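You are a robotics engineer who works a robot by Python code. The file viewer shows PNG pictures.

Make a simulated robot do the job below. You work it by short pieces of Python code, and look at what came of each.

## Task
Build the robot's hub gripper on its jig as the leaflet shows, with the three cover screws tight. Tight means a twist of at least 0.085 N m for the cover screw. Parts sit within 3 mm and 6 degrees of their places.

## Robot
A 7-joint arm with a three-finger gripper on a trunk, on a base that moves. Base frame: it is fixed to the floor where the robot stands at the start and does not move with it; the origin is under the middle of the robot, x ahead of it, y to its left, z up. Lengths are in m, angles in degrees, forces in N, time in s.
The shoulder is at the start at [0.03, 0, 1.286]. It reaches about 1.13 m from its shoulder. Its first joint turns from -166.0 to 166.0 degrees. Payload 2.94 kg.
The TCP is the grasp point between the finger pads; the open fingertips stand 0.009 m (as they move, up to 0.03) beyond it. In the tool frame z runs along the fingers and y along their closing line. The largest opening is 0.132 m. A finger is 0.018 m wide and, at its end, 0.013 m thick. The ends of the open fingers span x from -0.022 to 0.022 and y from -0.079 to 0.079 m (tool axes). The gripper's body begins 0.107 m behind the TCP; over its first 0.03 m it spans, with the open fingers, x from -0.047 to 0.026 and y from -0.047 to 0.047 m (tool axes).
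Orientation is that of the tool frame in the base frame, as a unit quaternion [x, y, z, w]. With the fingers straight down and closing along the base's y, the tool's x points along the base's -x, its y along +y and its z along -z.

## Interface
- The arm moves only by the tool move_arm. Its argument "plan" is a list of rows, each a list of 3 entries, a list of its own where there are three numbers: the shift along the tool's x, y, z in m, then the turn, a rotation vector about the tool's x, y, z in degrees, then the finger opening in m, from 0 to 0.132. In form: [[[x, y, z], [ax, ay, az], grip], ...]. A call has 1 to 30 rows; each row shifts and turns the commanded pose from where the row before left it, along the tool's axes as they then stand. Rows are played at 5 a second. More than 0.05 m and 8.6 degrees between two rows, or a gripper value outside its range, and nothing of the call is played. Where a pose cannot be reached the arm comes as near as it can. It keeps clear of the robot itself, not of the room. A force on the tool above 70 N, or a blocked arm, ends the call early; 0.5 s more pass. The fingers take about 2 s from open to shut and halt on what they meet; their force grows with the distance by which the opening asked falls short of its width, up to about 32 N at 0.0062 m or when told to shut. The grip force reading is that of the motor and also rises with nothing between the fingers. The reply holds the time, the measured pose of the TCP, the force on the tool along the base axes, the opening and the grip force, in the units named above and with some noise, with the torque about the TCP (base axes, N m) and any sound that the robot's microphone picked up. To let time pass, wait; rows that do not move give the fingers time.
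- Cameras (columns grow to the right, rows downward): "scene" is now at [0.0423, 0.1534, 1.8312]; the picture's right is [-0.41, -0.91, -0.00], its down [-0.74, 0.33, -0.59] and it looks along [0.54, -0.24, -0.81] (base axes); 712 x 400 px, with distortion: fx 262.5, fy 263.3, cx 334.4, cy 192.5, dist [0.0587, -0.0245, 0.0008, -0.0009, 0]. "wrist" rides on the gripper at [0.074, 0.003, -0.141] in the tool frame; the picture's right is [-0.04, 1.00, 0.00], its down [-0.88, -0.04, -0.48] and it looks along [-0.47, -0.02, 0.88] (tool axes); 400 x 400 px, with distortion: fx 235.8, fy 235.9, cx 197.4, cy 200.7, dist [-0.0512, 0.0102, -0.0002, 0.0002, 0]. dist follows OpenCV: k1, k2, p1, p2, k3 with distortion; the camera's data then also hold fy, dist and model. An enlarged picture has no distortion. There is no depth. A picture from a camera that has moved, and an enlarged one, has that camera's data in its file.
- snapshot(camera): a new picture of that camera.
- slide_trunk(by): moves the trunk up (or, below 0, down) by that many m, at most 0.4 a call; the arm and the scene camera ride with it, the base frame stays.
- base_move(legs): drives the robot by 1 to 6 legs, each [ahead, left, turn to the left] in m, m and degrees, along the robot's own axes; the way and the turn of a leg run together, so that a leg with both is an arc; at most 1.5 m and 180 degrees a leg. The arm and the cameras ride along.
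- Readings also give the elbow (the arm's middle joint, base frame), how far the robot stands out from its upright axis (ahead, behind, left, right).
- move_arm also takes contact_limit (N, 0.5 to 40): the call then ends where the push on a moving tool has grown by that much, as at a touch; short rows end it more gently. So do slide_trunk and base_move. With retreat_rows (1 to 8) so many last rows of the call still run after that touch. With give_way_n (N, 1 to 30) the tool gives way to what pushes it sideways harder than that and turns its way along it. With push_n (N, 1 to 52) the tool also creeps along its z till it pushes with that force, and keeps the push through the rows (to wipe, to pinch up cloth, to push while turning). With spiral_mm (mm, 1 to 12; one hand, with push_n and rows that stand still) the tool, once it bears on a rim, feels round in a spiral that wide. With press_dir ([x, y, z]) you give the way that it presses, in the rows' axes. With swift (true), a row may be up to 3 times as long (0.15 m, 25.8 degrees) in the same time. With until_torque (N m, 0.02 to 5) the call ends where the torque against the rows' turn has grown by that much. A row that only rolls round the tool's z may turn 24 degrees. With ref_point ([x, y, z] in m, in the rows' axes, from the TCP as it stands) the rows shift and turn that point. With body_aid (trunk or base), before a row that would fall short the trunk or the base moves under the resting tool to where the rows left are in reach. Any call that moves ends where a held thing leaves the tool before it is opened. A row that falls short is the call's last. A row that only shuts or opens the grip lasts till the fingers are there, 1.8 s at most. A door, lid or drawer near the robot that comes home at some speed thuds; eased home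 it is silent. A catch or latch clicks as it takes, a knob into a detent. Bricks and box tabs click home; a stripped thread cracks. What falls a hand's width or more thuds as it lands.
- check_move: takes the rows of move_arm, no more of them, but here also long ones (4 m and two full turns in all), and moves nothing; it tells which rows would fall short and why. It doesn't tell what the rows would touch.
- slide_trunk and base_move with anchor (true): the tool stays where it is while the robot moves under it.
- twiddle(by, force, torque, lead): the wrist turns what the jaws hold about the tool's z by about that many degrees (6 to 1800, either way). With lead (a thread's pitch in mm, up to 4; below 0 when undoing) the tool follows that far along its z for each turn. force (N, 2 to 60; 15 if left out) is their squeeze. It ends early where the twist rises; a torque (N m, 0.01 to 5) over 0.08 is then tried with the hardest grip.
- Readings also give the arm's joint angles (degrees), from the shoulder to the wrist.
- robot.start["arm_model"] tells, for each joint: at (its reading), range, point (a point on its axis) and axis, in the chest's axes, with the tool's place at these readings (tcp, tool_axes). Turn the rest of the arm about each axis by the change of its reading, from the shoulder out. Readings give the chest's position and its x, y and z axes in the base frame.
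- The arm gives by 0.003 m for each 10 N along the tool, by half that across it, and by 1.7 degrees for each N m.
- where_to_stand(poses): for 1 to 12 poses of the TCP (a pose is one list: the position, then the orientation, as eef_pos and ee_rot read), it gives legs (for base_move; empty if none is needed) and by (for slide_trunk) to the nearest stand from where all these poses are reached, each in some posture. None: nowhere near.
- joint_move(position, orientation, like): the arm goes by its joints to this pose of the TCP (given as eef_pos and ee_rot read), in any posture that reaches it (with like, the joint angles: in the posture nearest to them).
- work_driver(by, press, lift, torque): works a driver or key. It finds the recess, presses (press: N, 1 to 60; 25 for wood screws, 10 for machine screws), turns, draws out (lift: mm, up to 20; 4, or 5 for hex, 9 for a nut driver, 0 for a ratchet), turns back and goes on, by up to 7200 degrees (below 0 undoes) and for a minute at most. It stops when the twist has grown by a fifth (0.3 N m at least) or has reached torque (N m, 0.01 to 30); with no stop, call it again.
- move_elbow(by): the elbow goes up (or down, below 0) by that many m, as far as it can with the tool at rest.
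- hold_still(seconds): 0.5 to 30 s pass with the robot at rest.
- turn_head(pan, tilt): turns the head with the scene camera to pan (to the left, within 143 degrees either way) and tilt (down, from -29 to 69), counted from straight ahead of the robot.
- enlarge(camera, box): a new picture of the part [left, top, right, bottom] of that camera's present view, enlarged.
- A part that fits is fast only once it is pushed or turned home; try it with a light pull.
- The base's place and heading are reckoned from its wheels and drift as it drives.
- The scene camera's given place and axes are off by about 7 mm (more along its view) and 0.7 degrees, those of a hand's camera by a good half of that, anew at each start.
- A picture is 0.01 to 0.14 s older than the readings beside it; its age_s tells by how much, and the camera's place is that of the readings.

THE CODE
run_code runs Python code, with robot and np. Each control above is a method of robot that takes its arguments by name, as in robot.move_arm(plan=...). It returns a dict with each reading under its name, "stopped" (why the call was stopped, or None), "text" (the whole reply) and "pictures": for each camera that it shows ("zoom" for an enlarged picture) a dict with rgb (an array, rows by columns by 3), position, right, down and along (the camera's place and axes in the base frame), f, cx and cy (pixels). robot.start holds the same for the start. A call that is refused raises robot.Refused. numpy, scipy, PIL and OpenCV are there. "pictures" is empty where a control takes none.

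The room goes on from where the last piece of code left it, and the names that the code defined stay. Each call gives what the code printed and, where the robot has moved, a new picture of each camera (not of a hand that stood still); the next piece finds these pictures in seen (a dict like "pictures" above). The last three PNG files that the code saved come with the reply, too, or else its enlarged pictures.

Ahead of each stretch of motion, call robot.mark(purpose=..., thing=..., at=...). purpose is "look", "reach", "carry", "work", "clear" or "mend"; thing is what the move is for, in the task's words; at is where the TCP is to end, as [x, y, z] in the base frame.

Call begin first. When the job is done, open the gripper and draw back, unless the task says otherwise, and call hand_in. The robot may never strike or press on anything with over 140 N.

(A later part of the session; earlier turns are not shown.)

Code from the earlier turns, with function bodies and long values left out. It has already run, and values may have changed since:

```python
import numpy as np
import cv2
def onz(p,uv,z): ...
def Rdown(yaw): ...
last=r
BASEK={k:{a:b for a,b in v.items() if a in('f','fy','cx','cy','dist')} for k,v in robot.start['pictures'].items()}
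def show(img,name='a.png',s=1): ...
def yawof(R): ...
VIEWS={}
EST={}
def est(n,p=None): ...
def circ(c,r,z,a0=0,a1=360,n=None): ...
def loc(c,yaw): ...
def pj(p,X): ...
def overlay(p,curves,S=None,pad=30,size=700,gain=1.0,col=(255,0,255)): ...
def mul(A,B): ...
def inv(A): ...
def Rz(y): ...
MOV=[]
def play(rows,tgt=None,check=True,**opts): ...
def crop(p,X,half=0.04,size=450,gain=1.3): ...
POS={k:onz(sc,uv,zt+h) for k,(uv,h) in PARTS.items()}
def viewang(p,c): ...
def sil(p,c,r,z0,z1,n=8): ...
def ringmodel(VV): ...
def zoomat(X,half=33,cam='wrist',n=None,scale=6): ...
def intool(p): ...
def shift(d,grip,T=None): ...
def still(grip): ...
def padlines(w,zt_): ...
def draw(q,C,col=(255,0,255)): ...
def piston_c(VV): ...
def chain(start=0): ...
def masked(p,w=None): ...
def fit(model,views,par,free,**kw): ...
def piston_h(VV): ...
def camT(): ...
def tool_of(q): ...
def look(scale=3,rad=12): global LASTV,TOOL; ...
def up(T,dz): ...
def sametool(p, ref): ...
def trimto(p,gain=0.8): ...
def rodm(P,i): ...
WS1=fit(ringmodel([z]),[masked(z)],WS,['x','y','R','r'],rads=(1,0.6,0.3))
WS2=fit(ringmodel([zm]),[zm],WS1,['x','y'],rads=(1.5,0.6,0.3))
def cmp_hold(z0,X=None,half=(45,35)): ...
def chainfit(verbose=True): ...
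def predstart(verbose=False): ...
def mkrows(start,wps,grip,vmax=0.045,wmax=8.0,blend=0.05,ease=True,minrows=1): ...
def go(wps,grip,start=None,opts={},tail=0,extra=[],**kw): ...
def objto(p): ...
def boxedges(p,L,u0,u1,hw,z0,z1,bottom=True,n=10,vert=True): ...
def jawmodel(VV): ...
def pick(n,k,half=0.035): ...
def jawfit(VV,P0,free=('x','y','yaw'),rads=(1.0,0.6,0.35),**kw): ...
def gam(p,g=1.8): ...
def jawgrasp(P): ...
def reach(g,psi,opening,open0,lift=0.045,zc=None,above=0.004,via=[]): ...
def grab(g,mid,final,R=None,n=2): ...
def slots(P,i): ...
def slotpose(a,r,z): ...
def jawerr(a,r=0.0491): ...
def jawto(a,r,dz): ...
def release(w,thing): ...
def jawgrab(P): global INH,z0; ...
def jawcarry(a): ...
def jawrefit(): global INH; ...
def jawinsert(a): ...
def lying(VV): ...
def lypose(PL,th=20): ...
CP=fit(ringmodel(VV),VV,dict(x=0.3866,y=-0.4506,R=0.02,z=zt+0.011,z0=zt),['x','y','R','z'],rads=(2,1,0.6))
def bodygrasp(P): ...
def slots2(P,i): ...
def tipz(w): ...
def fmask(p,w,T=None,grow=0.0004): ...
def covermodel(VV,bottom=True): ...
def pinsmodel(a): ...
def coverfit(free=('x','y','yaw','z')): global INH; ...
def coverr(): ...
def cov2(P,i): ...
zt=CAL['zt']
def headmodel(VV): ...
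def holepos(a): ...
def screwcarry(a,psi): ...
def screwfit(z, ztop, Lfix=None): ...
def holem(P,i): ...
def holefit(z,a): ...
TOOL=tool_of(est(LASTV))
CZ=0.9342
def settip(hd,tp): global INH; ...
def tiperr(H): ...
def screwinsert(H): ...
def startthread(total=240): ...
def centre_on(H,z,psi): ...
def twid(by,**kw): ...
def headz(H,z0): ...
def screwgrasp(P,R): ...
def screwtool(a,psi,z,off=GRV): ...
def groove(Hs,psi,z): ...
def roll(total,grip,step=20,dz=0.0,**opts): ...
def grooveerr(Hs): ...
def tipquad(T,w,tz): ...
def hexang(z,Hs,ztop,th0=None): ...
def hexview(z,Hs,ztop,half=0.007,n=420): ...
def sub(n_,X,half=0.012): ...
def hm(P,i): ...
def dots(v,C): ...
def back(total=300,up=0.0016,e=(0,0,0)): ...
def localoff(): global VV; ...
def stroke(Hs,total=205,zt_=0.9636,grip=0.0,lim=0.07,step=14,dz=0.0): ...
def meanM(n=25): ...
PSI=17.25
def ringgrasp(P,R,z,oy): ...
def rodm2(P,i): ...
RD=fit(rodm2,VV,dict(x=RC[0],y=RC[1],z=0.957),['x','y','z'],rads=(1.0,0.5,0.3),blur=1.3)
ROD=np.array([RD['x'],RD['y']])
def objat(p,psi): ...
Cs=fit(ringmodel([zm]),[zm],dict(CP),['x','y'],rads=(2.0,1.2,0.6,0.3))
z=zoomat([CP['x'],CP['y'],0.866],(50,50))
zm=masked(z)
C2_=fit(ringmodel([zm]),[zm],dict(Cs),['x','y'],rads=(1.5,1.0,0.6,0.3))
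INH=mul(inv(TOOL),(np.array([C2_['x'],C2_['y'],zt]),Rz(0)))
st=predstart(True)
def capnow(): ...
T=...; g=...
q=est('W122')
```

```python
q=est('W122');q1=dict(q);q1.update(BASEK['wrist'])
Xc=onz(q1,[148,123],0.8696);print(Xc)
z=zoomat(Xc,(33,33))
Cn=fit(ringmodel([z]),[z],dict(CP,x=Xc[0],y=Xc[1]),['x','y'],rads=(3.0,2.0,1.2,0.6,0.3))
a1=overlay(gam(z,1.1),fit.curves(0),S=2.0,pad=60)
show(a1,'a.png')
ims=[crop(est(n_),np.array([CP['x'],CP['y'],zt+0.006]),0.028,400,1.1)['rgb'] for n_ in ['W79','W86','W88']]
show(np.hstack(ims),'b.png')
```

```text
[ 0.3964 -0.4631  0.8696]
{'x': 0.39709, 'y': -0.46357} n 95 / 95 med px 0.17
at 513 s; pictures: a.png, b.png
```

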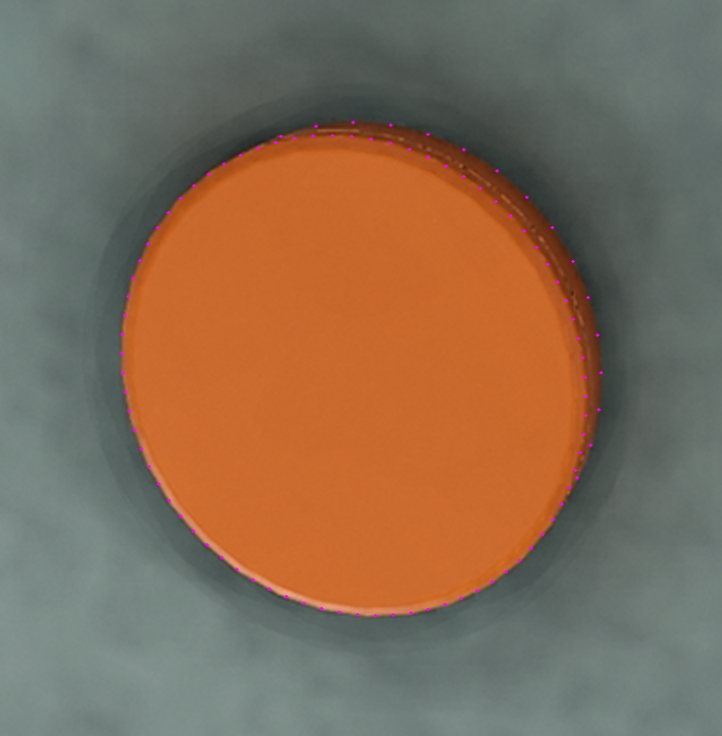

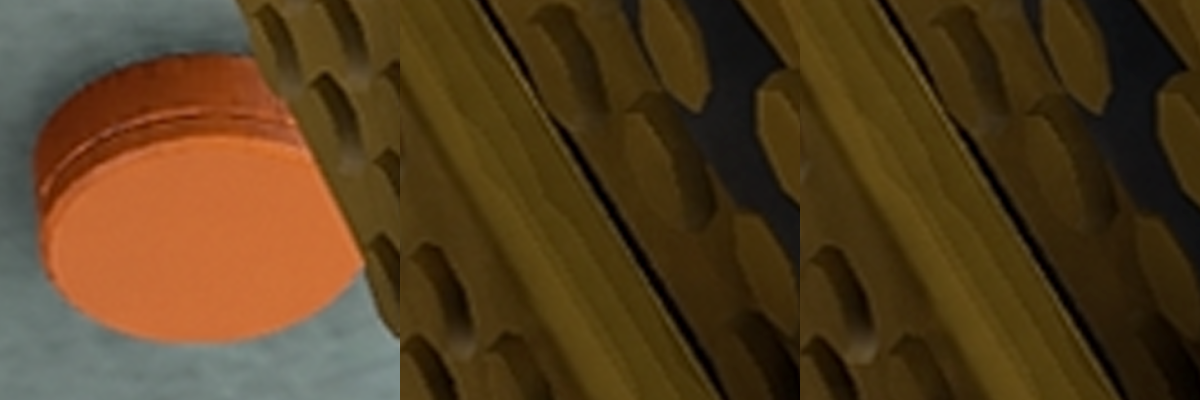

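```python
MOV[-1]['rebase']=True
g=ringgrasp(Cn,Rdown(PSI),0.8907,0.0002)
robot.mark(purpose='mend',thing='orange cap',at=g.tolist())
st=predstart(True)
go([(g+[0.002,0.006,0.055],Rdown(PSI)),(g+[0,0,0.005],Rdown(PSI))],0.053,start=st,blend=0.03,vmax=0.016)
look()
z=zoomat([Cn['x'],Cn['y'],0.866],(50,50));zm=masked(z)
Cs=fit(ringmodel([zm]),[zm],dict(Cn),['x','y'],rads=(2.0,1.2,0.6,0.3))
g=ringgrasp(Cs,Rdown(PSI),0.8907,0.0002);print((g-TOOL[0])*1e3)
go([(g+[0,0,0.001],Rdown(PSI)),(g-[0,0,0.0015],Rdown(PSI))],0.048,vmax=0.001,ease=False,blend=0.0003,opts=dict(contact_limit=3))
look();MOV[-1]['loaded']=True;print((g-TOOL[0])*1e3)
```

```text
pred-now mm [ 0. -0.  0.] [-0.  0. -0.]
t 516.1 tcp [ 0.3986 -0.4633  0.8956] yaw,lean [17.41  0.29 -0.06] | read [0.3964, -0.4633, 0.8964] F [0.3, 0.3, 1.2] M [0.03, -0.04, -0.03] w 0.0529 gf 0.0 stop: None
    ["joints allow a turn about the tool's z of: [360.0, -300.0]"]
W123 TOOL [ 0.3976 -0.4632  0.8959] [17.4   0.28 -0.05] err mm [0.71 0.58 0.21] deg [-0.05 -0.28  0.15] dev [-1.  -0.6  0.4]
{'x': 0.39707, 'y': -0.46357} n 95 / 95 med px 0.24
[-0.7342 -0.5829 -5.2117]
pred-now mm [-0.14 -0.22 -0.08] [ 0.02  0.14 -0.08]
t 518.2 tcp [ 0.3972 -0.464   0.8898] yaw,lean [17.43  0.13 -0.05] | read [0.3957, -0.4632, 0.8902] F [-0.2, -0.9, 1.6] M [0.02, 0.02, 0.02] w 0.0476 gf 0.1 stop: stopped in row 7: the force on the tool changed by as much as was asked; the commanded pose now lies on the row's line, as far along as the tool got
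    ["joints allow a turn about the tool's z of: [360.0, -300.0]", "stopped in row 7: the force on the tool changed by as much as was asked; the commanded pose now lies on the row's line, as far along as the tool got"]
W124 TOOL [ 0.3964 -0.4631  0.8896] [17.48  0.09 -0.05] err mm [-0.46  0.77  0.38] deg [-0.05 -0.09  0.23] dev [-0.6  0.3 -0.1]
[ 0.4627 -0.7748  1.119 ]
at 518 s; pictures: scene, wrist, 2411_zoom.png, 2412_zoom.png, 2413_zoom.png
```

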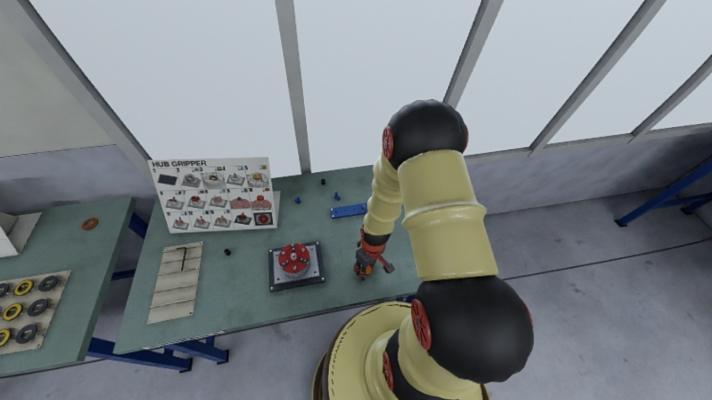

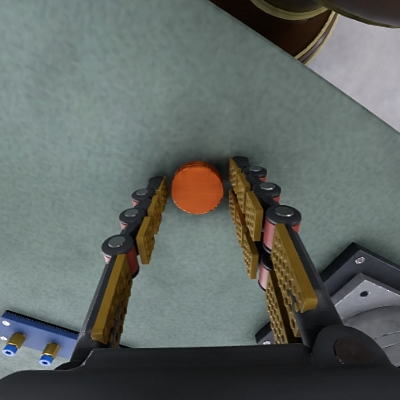

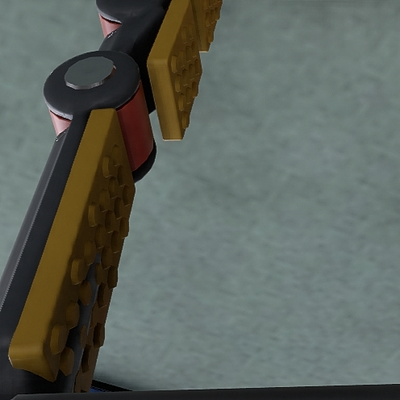

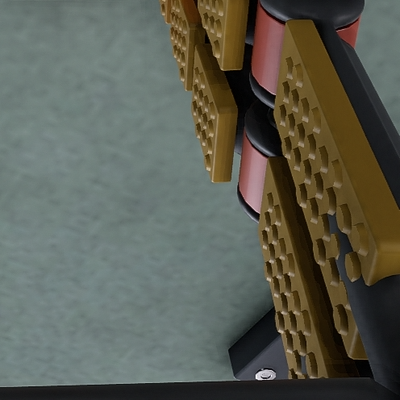

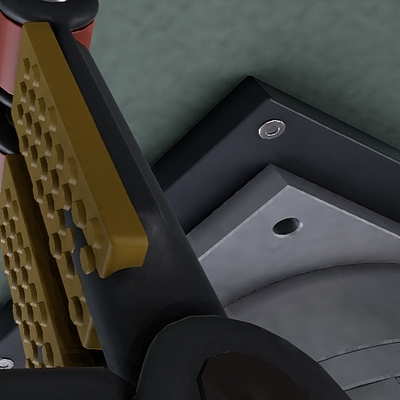

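```python
play([shift([0.0003,-0.0004,0.0006],0.048),still(0.035),still(0.035)]);look();ZG=TOOL[0][2];MOV[-1]['rebase']=True
z=zoomat([Cs['x'],Cs['y'],0.866],(50,50));zm=masked(z);HOLD0=z
C2_=fit(ringmodel([zm]),[zm],dict(Cs),['x','y'],rads=(1.5,1.0,0.6,0.3))
INH=mul(inv(TOOL),(np.array([C2_['x'],C2_['y'],zt]),Rz(0)));print(INH[0]*1e3)
robot.mark(purpose='carry',thing='orange cap',at=objat([*ROD,CZ+0.016],PSI)[0].tolist())
go([(TOOL[0]+[0,0,0.015],None)],0.035,vmax=0.004)
look()
def capnow(free=['x','y']):
    c=mul(TOOL,INH)[0];z=zoomat(c+[0,0,0.008],(50,50));zm=masked(z)
    Q=fit(ringmodel([zm]),[zm],dict(Cs,x=c[0],y=c[1],z=Cs['z']-zt+c[2],z0=Cs['z0']-zt+c[2]),free,rads=(1.0,0.6,0.3))
    print('vs held (tool axes)',np.round(TOOL[1].inv().apply(np.array([Q['x'],Q['y'],Q['z']-Cs['z']+zt])-c)*1e3,2),'vs rod',np.round((c-[*ROD,RD['z']])*1e3,2))
    show(overlay(gam(z,1.3),fit.curves(0),S=1.5,pad=110),'a.png');return Q
Q=capnow()
```

```text
t 519.8 tcp [ 0.3968 -0.4628  0.8906] yaw,lean [17.15 -0.05 -0.16] | read [0.3971, -0.4638, 0.8905] F [0.7, -0.5, 0.8] M [-0.03, -0.01, 0.01] w 0.0391 gf 18.9 stop: None
    ['mean force: [-0.05, 0.07, 1.13]', "joints allow a turn about the tool's z of: [360.0, -300.0]"]
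W125 TOOL [ 0.3969 -0.4633  0.8909] [17.18 -0.01 -0.11]  dev [-0.1 -1.3  0.4]
{'x': 0.39675, 'y': -0.46303} n 72 / 73 med px 0.31
[ 0.0069  0.3228 32.3138]
pred-now mm [ 0.  0. -0.] [-0.  0. -0.]
t 521.5 tcp [ 0.3966 -0.4634  0.9052] yaw,lean [17.17 -0.08 -0.15] | read [0.3965, -0.465, 0.9051] F [-0.3, 0.6, 0.3] M [-0.02, 0.02, -0.02] w 0.0391 gf 18.0 stop: None
    ["joints allow a turn about the tool's z of: [360.0, -300.0]"]
W126 TOOL [ 0.3964 -0.4642  0.9049] [17.16 -0.01 -0.1 ] err mm [-0.43 -0.96 -0.99] deg [ 0.01 -0.   -0.02] dev [-0.3 -1.6 -0.2]
{'x': 0.39632, 'y': -0.46403} n 72 / 72 med px 0.43
vs held (tool axes) [ 0.02 -0.04  0.  ] vs rod [-118.42 -232.42  -86.12]
at 522 s; pictures: scene, wrist, a.png
```

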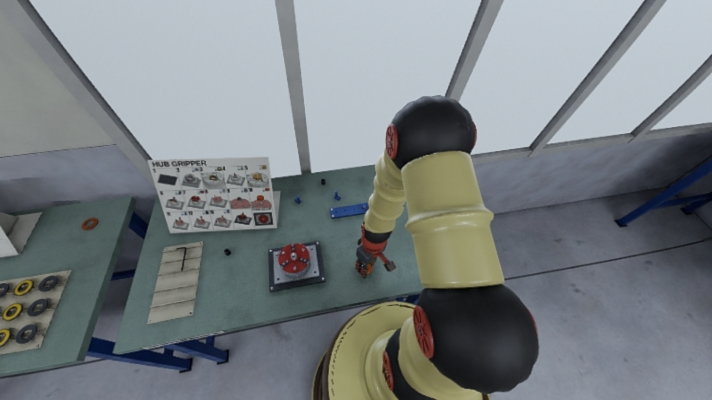

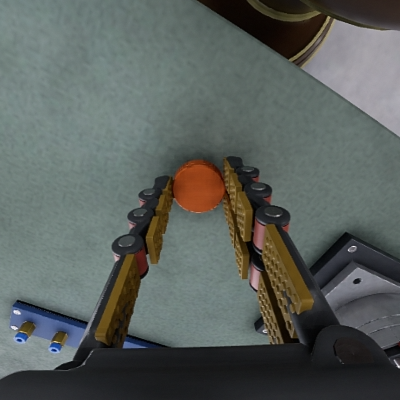

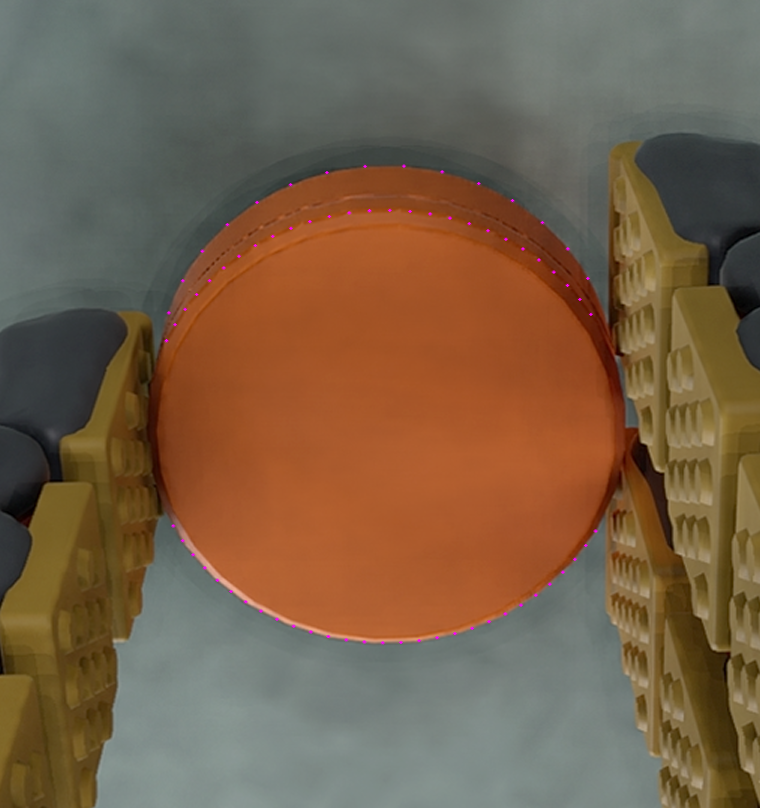

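```python
st=predstart(True);T=objat([*ROD,RD['z']+0.005],PSI)
u=(st[0][:2]-ROD)/np.linalg.norm(st[0][:2]-ROD)
go([objat([*(ROD+u*0.11),RD['z']+0.012],PSI),objat([*ROD,RD['z']+0.02],PSI),T],0.035,start=st,blend=[0.05,0.011],vmax=0.018)
look();Q=capnow() if last['width']>0.03 else None
```

```text
pred-now mm [0.08 0.18 0.19] [-0.01  0.    0.01]
t 526.5 tcp [ 0.5155 -0.2302  0.9972] yaw,lean [17.25 -0.04 -0.17] | read [0.5156, -0.2304, 0.997] F [0.4, 1.1, -0.1] M [0.0, 0.02, 0.03] w 0.0391 gf 18.3 stop: None
    ["joints allow a turn about the tool's z of: [170.0, -170.0]"]
W127 TOOL [ 0.516  -0.231   0.9966] [17.19 -0.08 -0.15] err mm [1.14 0.88 0.61] deg [-0.15  0.08 -0.06] dev [ 0.6 -1.4 -0.4]
{'x': 0.51587, 'y': -0.23078} n 69 / 72 med px 0.44
vs held (tool axes) [-0.03 -0.02 -0.  ] vs rod [1.09 0.79 5.61]
at 527 s; pictures: scene, wrist, a.png
```

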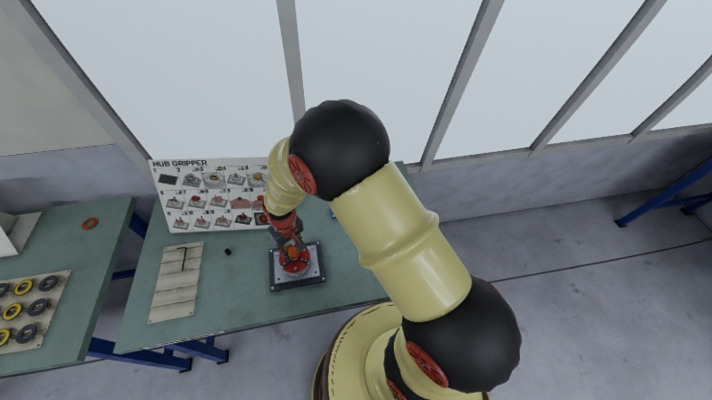

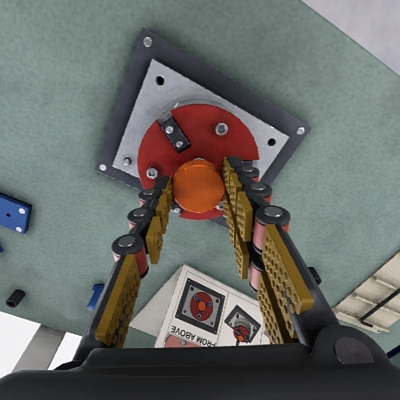

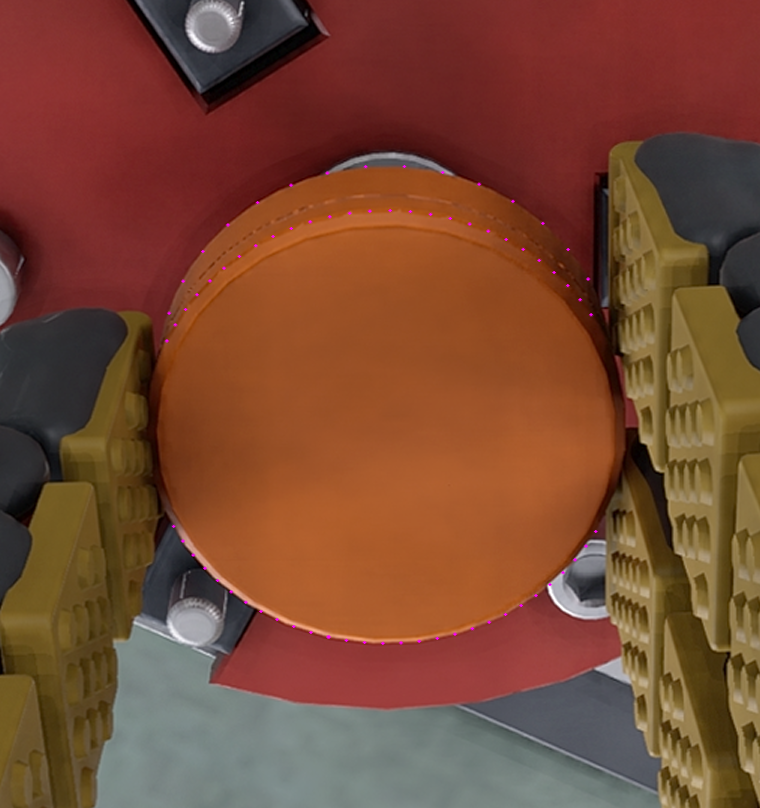

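```python
go([objto([*ROD,RD['z']+0.0015])],0.035,vmax=0.0016,ease=False);look()
e=mul(TOOL,INH)[0]-[*ROD,RD['z']];print(np.round(e*1e3,2))
if np.linalg.norm(e[:2])<0.001:
    go([objto([*ROD,RD['z']+0.0003]),objto([*ROD,RD['z']-0.0105])],0.035,vmax=0.0012,blend=0.0004,ease=False,opts=dict(contact_limit=5));look();MOV[-1]['loaded']=True
Q=capnow()
```

```text
pred-now mm [-0.53 -0.33 -0.35] [ 0.1  -0.05  0.04]
t 527.3 tcp [ 0.5137 -0.2312  0.9927] yaw,lean [17.24 -0.14 -0.07] | read [0.5134, -0.2323, 0.9931] F [-1.0, -0.5, 0.7] M [0.0, 0.0, 0.02] w 0.0391 gf 17.8 stop: None
    ["joints allow a turn about the tool's z of: [170.0, -170.0]"]
W128 TOOL [ 0.5136 -0.232   0.9928] [17.19 -0.12 -0.18] err mm [-1.33 -0.18  0.26] deg [-0.13  0.1  -0.04] dev [-0.2 -1.2  0.3]
[-1.35 -0.2   1.76]
{'x': 0.51343, 'y': -0.23175} n 70 / 72 med px 0.43
vs held (tool axes) [-0.04  0.   -0.  ] vs rod [-1.35 -0.2   1.76]
at 527 s; pictures: scene, wrist, a.png
```

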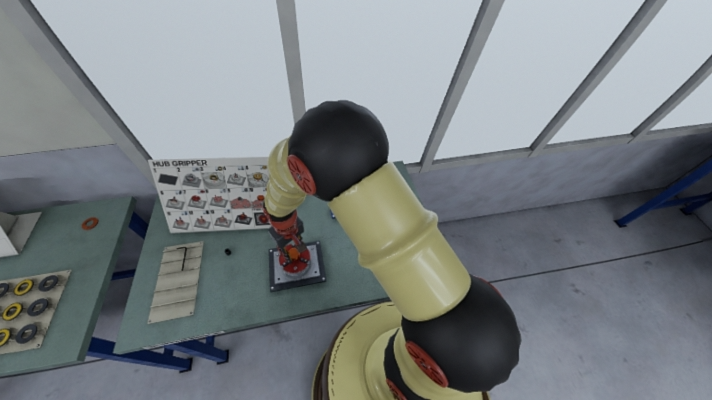

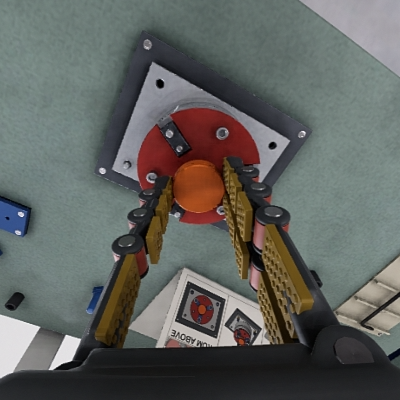

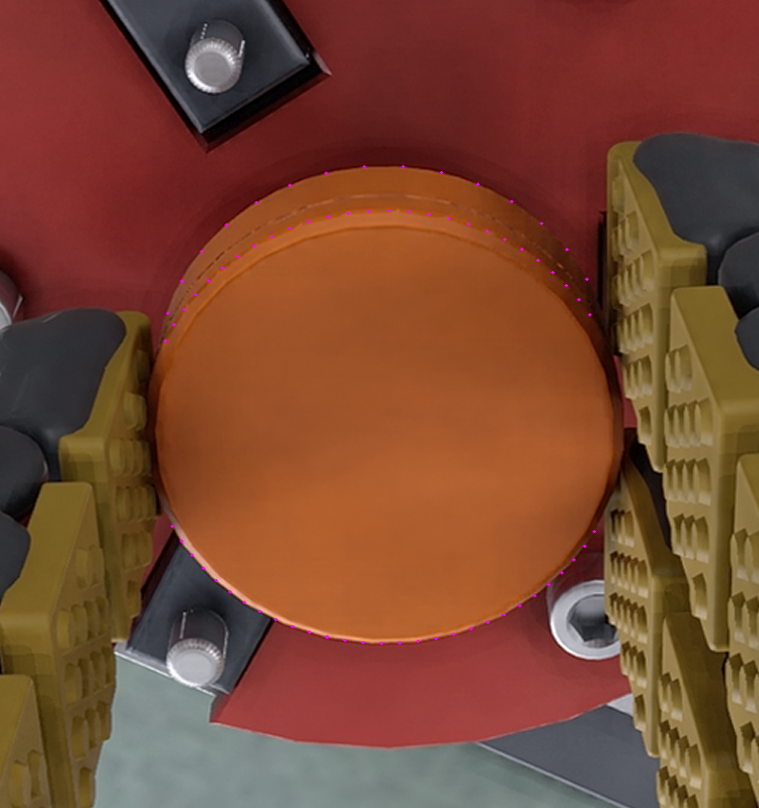

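```python
go([objto([*ROD,RD['z']+0.0006]),objto([*ROD,RD['z']-0.0105])],0.035,vmax=0.0009,blend=0.0003,ease=False,opts=dict(contact_limit=5));look();MOV[-1]['loaded']=True
Q=capnow()
```

```text
pred-now mm [ 0.24  0.01 -0.11] [ 0.09 -0.07  0.03]
t 529.3 tcp [ 0.5146 -0.232   0.9885] yaw,lean [17.11  0.05 -0.11] | read [0.515, -0.2337, 0.9883] F [-0.3, 0.5, 1.4] M [0.03, 0.01, 0.0] w 0.0391 gf 18.4 stop: stopped in row 7: the force on the tool changed by as much as was asked; the commanded pose now lies on the row's line, as far along as the tool got
    ["joints allow a turn about the tool's z of: [170.0, -170.0]", "stopped in row 7: the force on the tool changed by as much as was asked; the commanded pose now lies on the row's line, as far along as the tool got"]
W129 TOOL [ 0.5155 -0.2318  0.9895] [17.18 -0.12 -0.16] err mm [ 0.63 -0.08  8.95] deg [-0.08  0.07 -0.04] dev [ 1.4 -0.5  1.3]
{'x': 0.51541, 'y': -0.23162} n 69 / 72 med px 0.37
vs held (tool axes) [-0.03 -0.   -0.  ] vs rod [ 0.63 -0.07 -1.55]
at 529 s; pictures: scene, wrist, a.png
```

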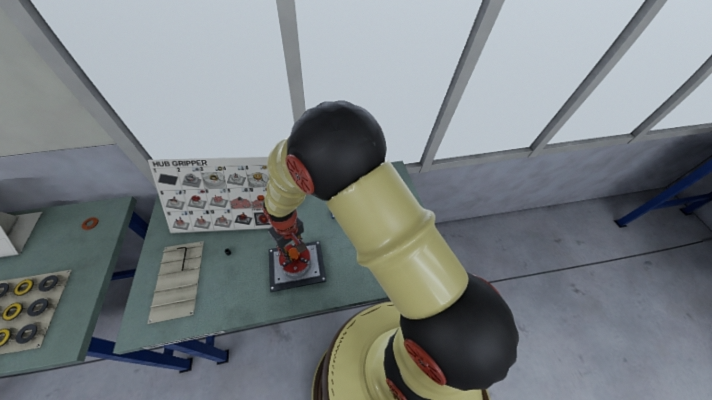

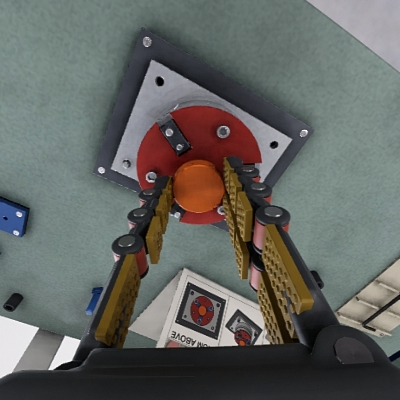

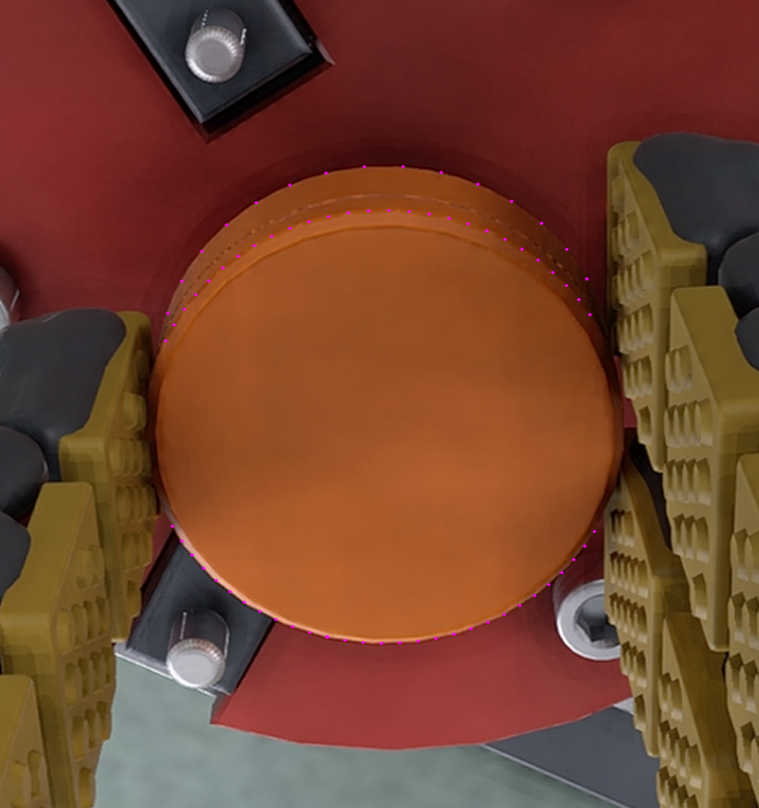

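```python
robot.mark(purpose='work',thing='orange cap',at=objat([*ROD,CZ+0.016],PSI)[0].tolist())
rows=[shift([-0.0005,0.0001,-0.0002],0.035)]+[[[0,0,0.001],[0,0,0],0.035]]*11
r=play(rows,contact_limit=12);look();MOV[-1]['loaded']=True
Q=capnow()
```

```text
t 532.4 tcp [ 0.5155 -0.2318  0.9829] yaw,lean [17.09 -0.17 -0.18] | read [0.5153, -0.2313, 0.9833] F [-1.6, 1.0, -0.7] M [0.02, 0.04, -0.01] w 0.0391 gf 17.9 stop: stopped in row 12: the force on the tool changed by as much as was asked; the commanded pose now lies on the row's line, as far along as the tool got
    ["joints allow a turn about the tool's z of: [170.0, -170.0]", 'heard: snap', "stopped in row 12: the force on the tool changed by as much as was asked; the commanded pose now lies on the row's line, as far along as the tool got"]
W130 TOOL [ 0.5153 -0.2315  0.9832] [17.18 -0.2  -0.16]  dev [-0.  -0.5  0.4]
{'x': 0.51516, 'y': -0.23125} n 70 / 72 med px 0.38
vs held (tool axes) [-0.05 -0.01 -0.  ] vs rod [ 0.36  0.3  -7.86]
at 532 s; pictures: scene, wrist, a.png
```

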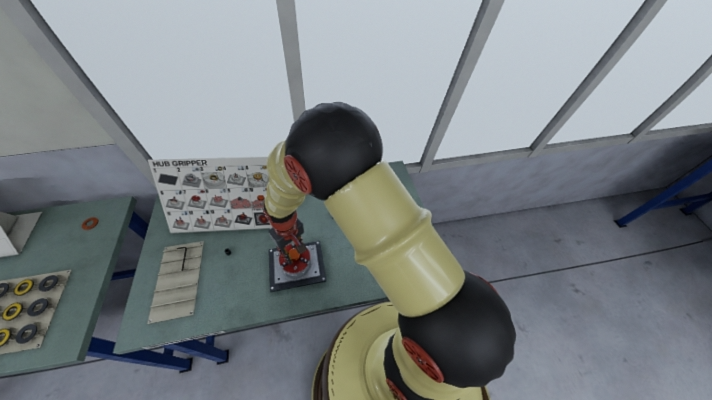

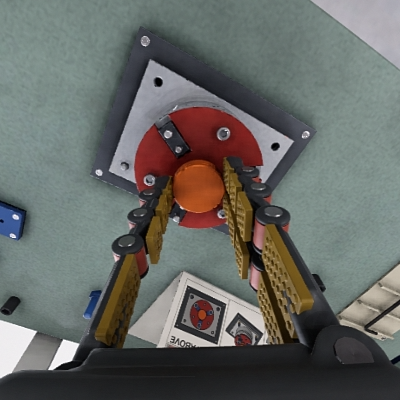

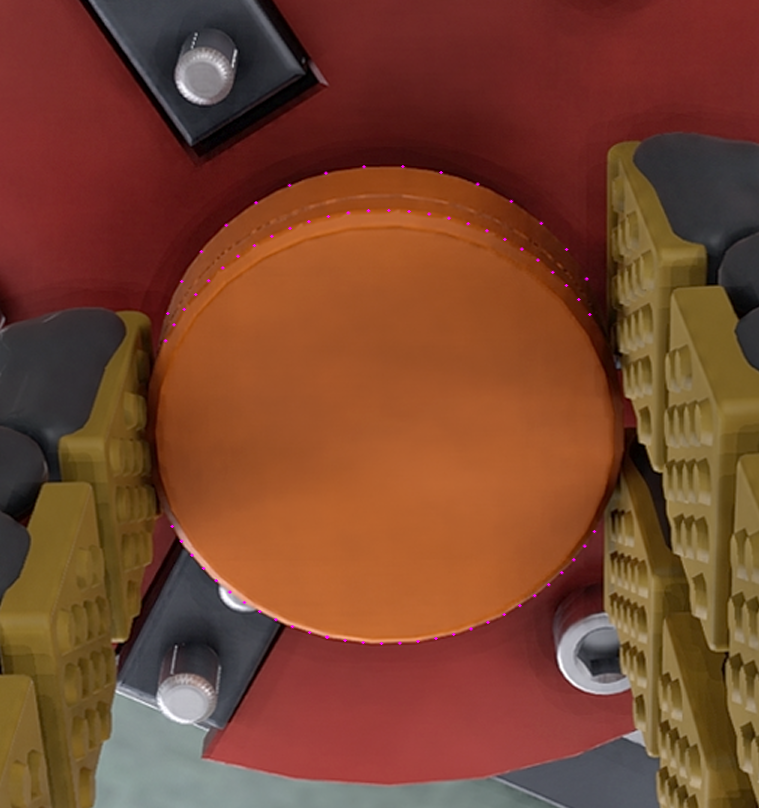

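```python
z0_=TOOL[0][2]
r=play([[[0,0,-0.0005],[0,0,0],0.035]]*3+[still(0.035)]*3);look();MOV[-1]['loaded']=True
print('rose mm',(TOOL[0][2]-z0_)*1e3);Q=capnow()
```

```text
t 533.6 tcp [ 0.5158 -0.2318  0.9844] yaw,lean [17.22 -0.11 -0.3 ] | read [0.5154, -0.2306, 0.9846] F [0.3, -0.9, -2.7] M [0.0, 0.02, -0.01] w 0.0391 gf 18.5 stop: None
    ['mean force: [-0.08, -0.53, -1.77]', "joints allow a turn about the tool's z of: [170.0, -170.0]"]
W131 TOOL [ 0.5151 -0.2311  0.984 ] [17.18 -0.08 -0.21]  dev [-0.7 -0.1 -0.3]
rose mm 0.868906459837504
{'x': 0.515, 'y': -0.2309} n 69 / 72 med px 0.37
vs held (tool axes) [-0.04 -0.   -0.  ] vs rod [ 0.22  0.66 -6.99]
at 534 s; pictures: scene, wrist, a.png
```

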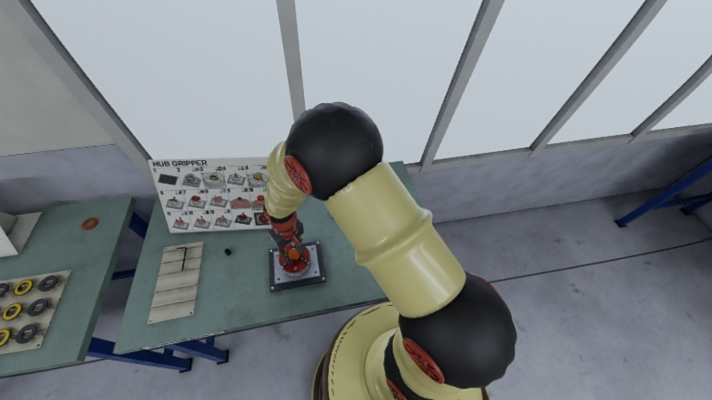

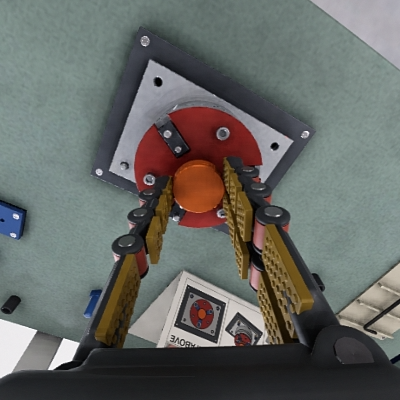

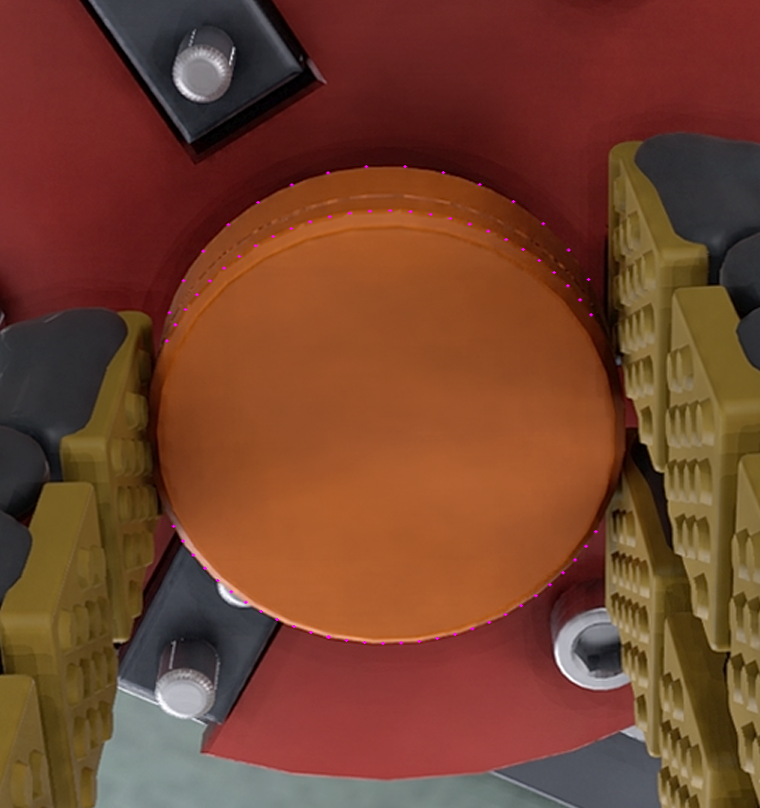

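```python
r=play([[[0,0,0.0006],[0,0,0],0.035]]*3+[still(0.035)]*2);look();MOV[-1]['loaded']=True;Q=capnow()
def bestviews(X,k=8,maxang=None):
    out=[]
    for n_ in EST:
        if n_ not in VIEWS: continue
        try: v=est(n_)
        except Exception: continue
        u=pj(v,np.atleast_2d(X))[0];H_,W_=v['rgb'].shape[:2];d=np.linalg.norm(X-v['position'])
        if (X-v['position'])@np.array(v['along'])<0.05: continue
        m=0.03/d*v['f']
        if m<u[0]<W_-m and m<u[1]<H_-m:
            pa=v['rgb'][int(u[1]-m/2):int(u[1]+m/2),int(u[0]-m/2):int(u[0]+m/2)].astype(int)
            out.append((d/v['f'],n_,pa))
    out.sort(key=lambda t:t[0]);return out
rows_=[]
FV={}
for nm_ in ['fB','fC','fA']:
    X=POS[nm_]+[0,0,0.008];o=bestviews(X)
    o=[t for t in o if ((t[2][...,2]-t[2][...,0])>25).mean()>0.08 and ((t[2][...,0]-t[2][...,2])>35).mean()<0.03]
    FV[nm_]=[t[1] for t in o];print(nm_,[(t[1],round(t[0]*1e3,2)) for t in o])
    sel=FV[nm_][:12:2] if len(o)>6 else FV[nm_]
    ims=[crop(est(n_),X,0.035,230,1.5)['rgb'] for n_ in sel]+[np.zeros((230,230,3),np.uint8)]*(6-len(sel))
    rows_.append(np.hstack(ims))
show(np.vstack(rows_),'b.png',1)
```

```text
t 534.7 tcp [ 0.5151 -0.2305  0.9828] yaw,lean [17.19 -0.23 -0.28] | read [0.515, -0.2319, 0.9826] F [-1.9, -1.2, -0.7] M [-0.03, 0.07, 0.02] w 0.0391 gf 18.3 stop: None
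    ['mean force: [-1.47, -0.79, -1.04]', "joints allow a turn about the tool's z of: [170.0, -170.0]"]
W132 TOOL [ 0.5153 -0.2311  0.9832] [17.18 -0.2  -0.2 ]  dev [ 0.1 -1.5  0.4]
{'x': 0.51513, 'y': -0.23094} n 69 / 72 med px 0.36
vs held (tool axes) [-0.05  0.   -0.  ] vs rod [ 0.34  0.61 -7.85]
fB [('W65', np.float64(0.31)), ('W64', np.float64(0.31)), ('W63', np.float64(0.31)), ('W116', np.float64(0.37)), ('W36', np.float64(0.39)), ('W35', np.float64(0.4)), ('W2', np.float64(0.58)), ('W5', np.float64(0.59)), ('W52', np.float64(0.6)), ('W49', np.float64(0.62)), ('W34', np.float64(0.63)), ('W33', np.float64(0.64)), ('W26', np.float64(0.64)), ('W27', np.float64(0.64)), ('W29', np.float64(0.65)), ('W28', np.float64(0.65)), ('W91', np.float64(0.66)), ('W18', np.float64(0.67)), ('W92', np.float64(0.67)), ('W19', np.float64(0.67)), ('W93', np.float64(0.67)), ('W122', np.float64(0.67)), ('W94', np.float64(0.67)), ('W25', np.float64(0.68)), ('W114', np.float64(0.69)), ('SC1', np.float64(0.77))]
fC [('W43', np.float64(0.43)), ('W42', np.float64(0.5)), ('W34', np.float64(0.57)), ('W33', np.float64(0.58)), ('W73', np.float64(0.58)), ('W93', np.float64(0.59)), ('W94', np.float64(0.59)), ('W27', np.float64(0.6)), ('W119', np.float64(0.6)), ('W30', np.float64(0.6)), ('W38', np.float64(0.6)), ('W28', np.float64(0.6)), ('W37', np.float64(0.6)), ('W130', np.float64(0.61)), ('W132', np.float64(0.61)), ('W131', np.float64(0.61)), ('W129', np.float64(0.62)), ('W118', np.float64(0.62)), ('W128', np.float64(0.62)), ('W127', np.float64(0.62)), ('W117', np.float64(0.62)), ('W19', np.float64(0.63)), ('W113', np.float64(0.64)), ('W5', np.float64(0.65)), ('W49', np.float64(0.7)), ('SC1', np.float64(0.76))]
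fA [('W2', np.float64(0.33)), ('W1', np.float64(0.36)), ('SC1', np.float64(0.7))]
at 535 s; pictures: scene, wrist, a.png, b.png
```

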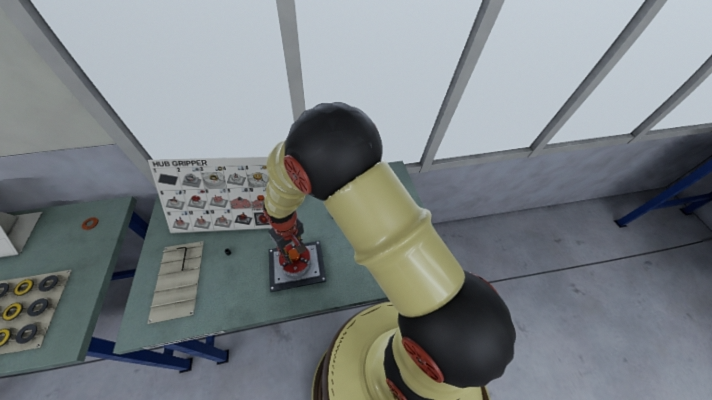

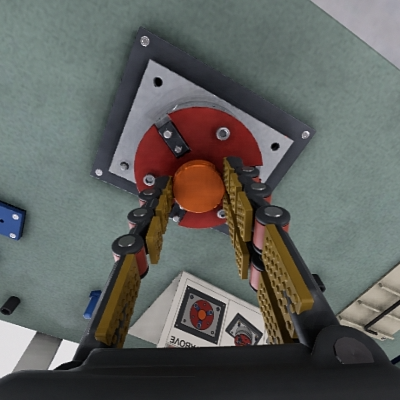

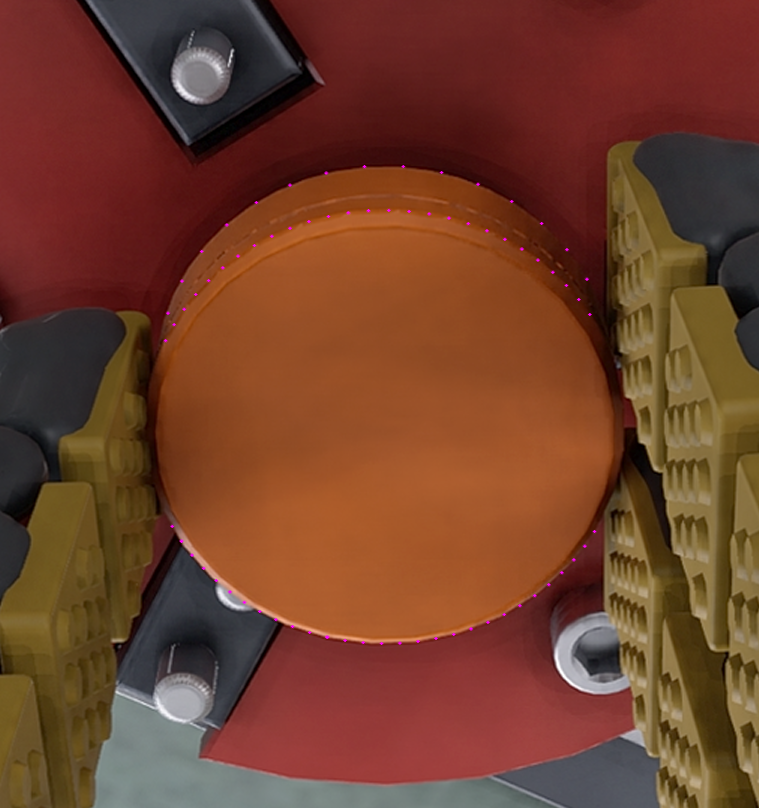

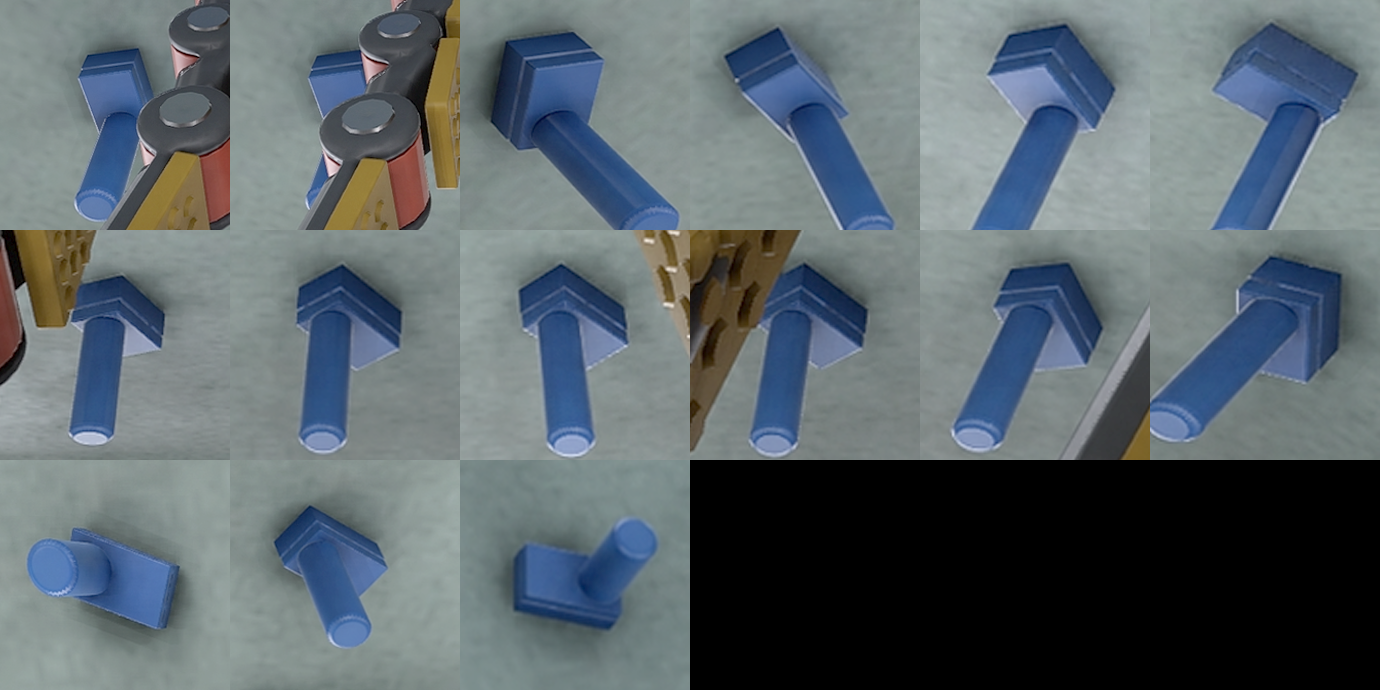

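```python
def orthoat(n_,X,zz,half=0.035,n=280):
    v=est(n_);xs=np.linspace(-half,half,n);A,B=np.meshgrid(xs,-xs);Pq=np.c_[X[0]+A.ravel(),X[1]+B.ravel(),np.full(n*n,zz)]
    u=pj(v,Pq).astype(np.float32);im=cv2.remap(v['rgb'],u[:,0].reshape(n,n),u[:,1].reshape(n,n),cv2.INTER_CUBIC);im=(255*(im/255.)**(1/1.5)).astype(np.uint8)
    for k in range(0,n,40): im[k,::4]=255;im[::4,k]=255
    return im
sets={'fB':['W36','W5','W91','W116'],'fC':['W33','W73','W113','W37'],'fA':['W2','W1','SC1','W2']}
show(np.vstack([np.hstack([orthoat(n_,POS[k],zt+0.012) for n_ in sets[k]]) for k in sets]),'b.png',1)
```

```text
at 535 s; pictures: b.png
```

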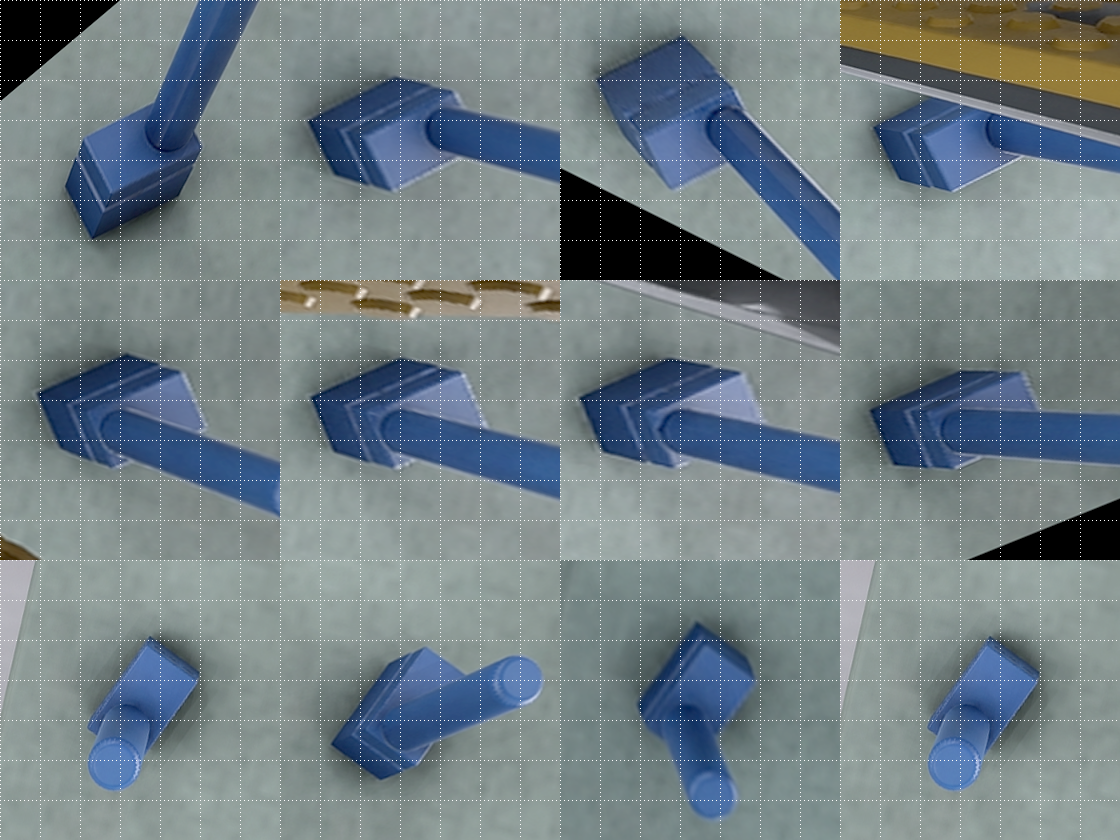

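```python
def fingermodel(VV,z0=None,post=True):
    def m(P,i):
        v=VV[i];c=(P['x'],P['y']);L=loc(c,P['yaw']);a=viewang(v,c);b=P.get('z0',zt) if z0 is None else z0
        C=boxedges(v,L,-P['L2'],P['L1'],P['hw'],b,b+P['Hf'],n=14)
        if post: C+=sil(v,c,P['R'],b+P['Hf']+0.008,b+P['Hp']-0.003,14)+[circ(c,P['R'],b+P['Hp']-0.001,a+100,a+260,14)]
        return C
    return m
def postmask(v,P,b=None):
    return v
FD=dict(L1=0.006,L2=0.0195,hw=0.0065,Hf=0.012,R=0.005,Hp=0.05)
F0={'fB':dict(x=POS['fB'][0]+0.007,y=POS['fB'][1]+0.0017,yaw=27),'fC':dict(x=POS['fC'][0]-0.0042,y=POS['fC'][1]-0.0025,yaw=205),'fA':dict(x=POS['fA'][0]-0.0037,y=POS['fA'][1]-0.0062,yaw=235)}
sets={'fB':['W36','W35','W5','W91','W52','W34','W26','W114','SC1','W2'],'fC':['W33','W73','W113','W37','W93','W27','W119','W19','W42','SC1'],'fA':['W2','W1','SC1']}
def fviews(k): return [crop(est(n_),np.array([F0[k]['x'],F0[k]['y'],zt+0.022]),0.04,400,1.0) for n_ in sets[k]]
k='fC';VV=fviews(k)
P=fit(fingermodel(VV),VV,dict(FD,**F0[k]),['x','y','yaw','Hp'],rads=(4,3,2,1.2),blur=1.3)
P=fit(fingermodel(VV),VV,P,['x','y','yaw','Hp','L1','L2','hw','Hf','R'],rads=(1.5,1.0,0.6,0.4),blur=1.2)
FP={k:P}
ims=[dots(VV[i],fit.curves(i)) for i in (0,1,2,3,4,9)]
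show(np.vstack([np.hstack(ims[:3]),np.hstack(ims[3:])]),'b.png',1)
```

```text
{'x': 0.7841, 'y': -0.32995, 'yaw': 204.68, 'Hp': 0.04937} n 977 / 1360 med px 0.97
{'x': 0.78273, 'y': -0.33047, 'yaw': 203.75, 'Hp': 0.04924, 'L1': 0.00443, 'L2': 0.02116, 'hw': 0.0066, 'Hf': 0.01193, 'R': 0.00563} n 997 / 1360 med px 0.54
at 535 s; pictures: b.png
```

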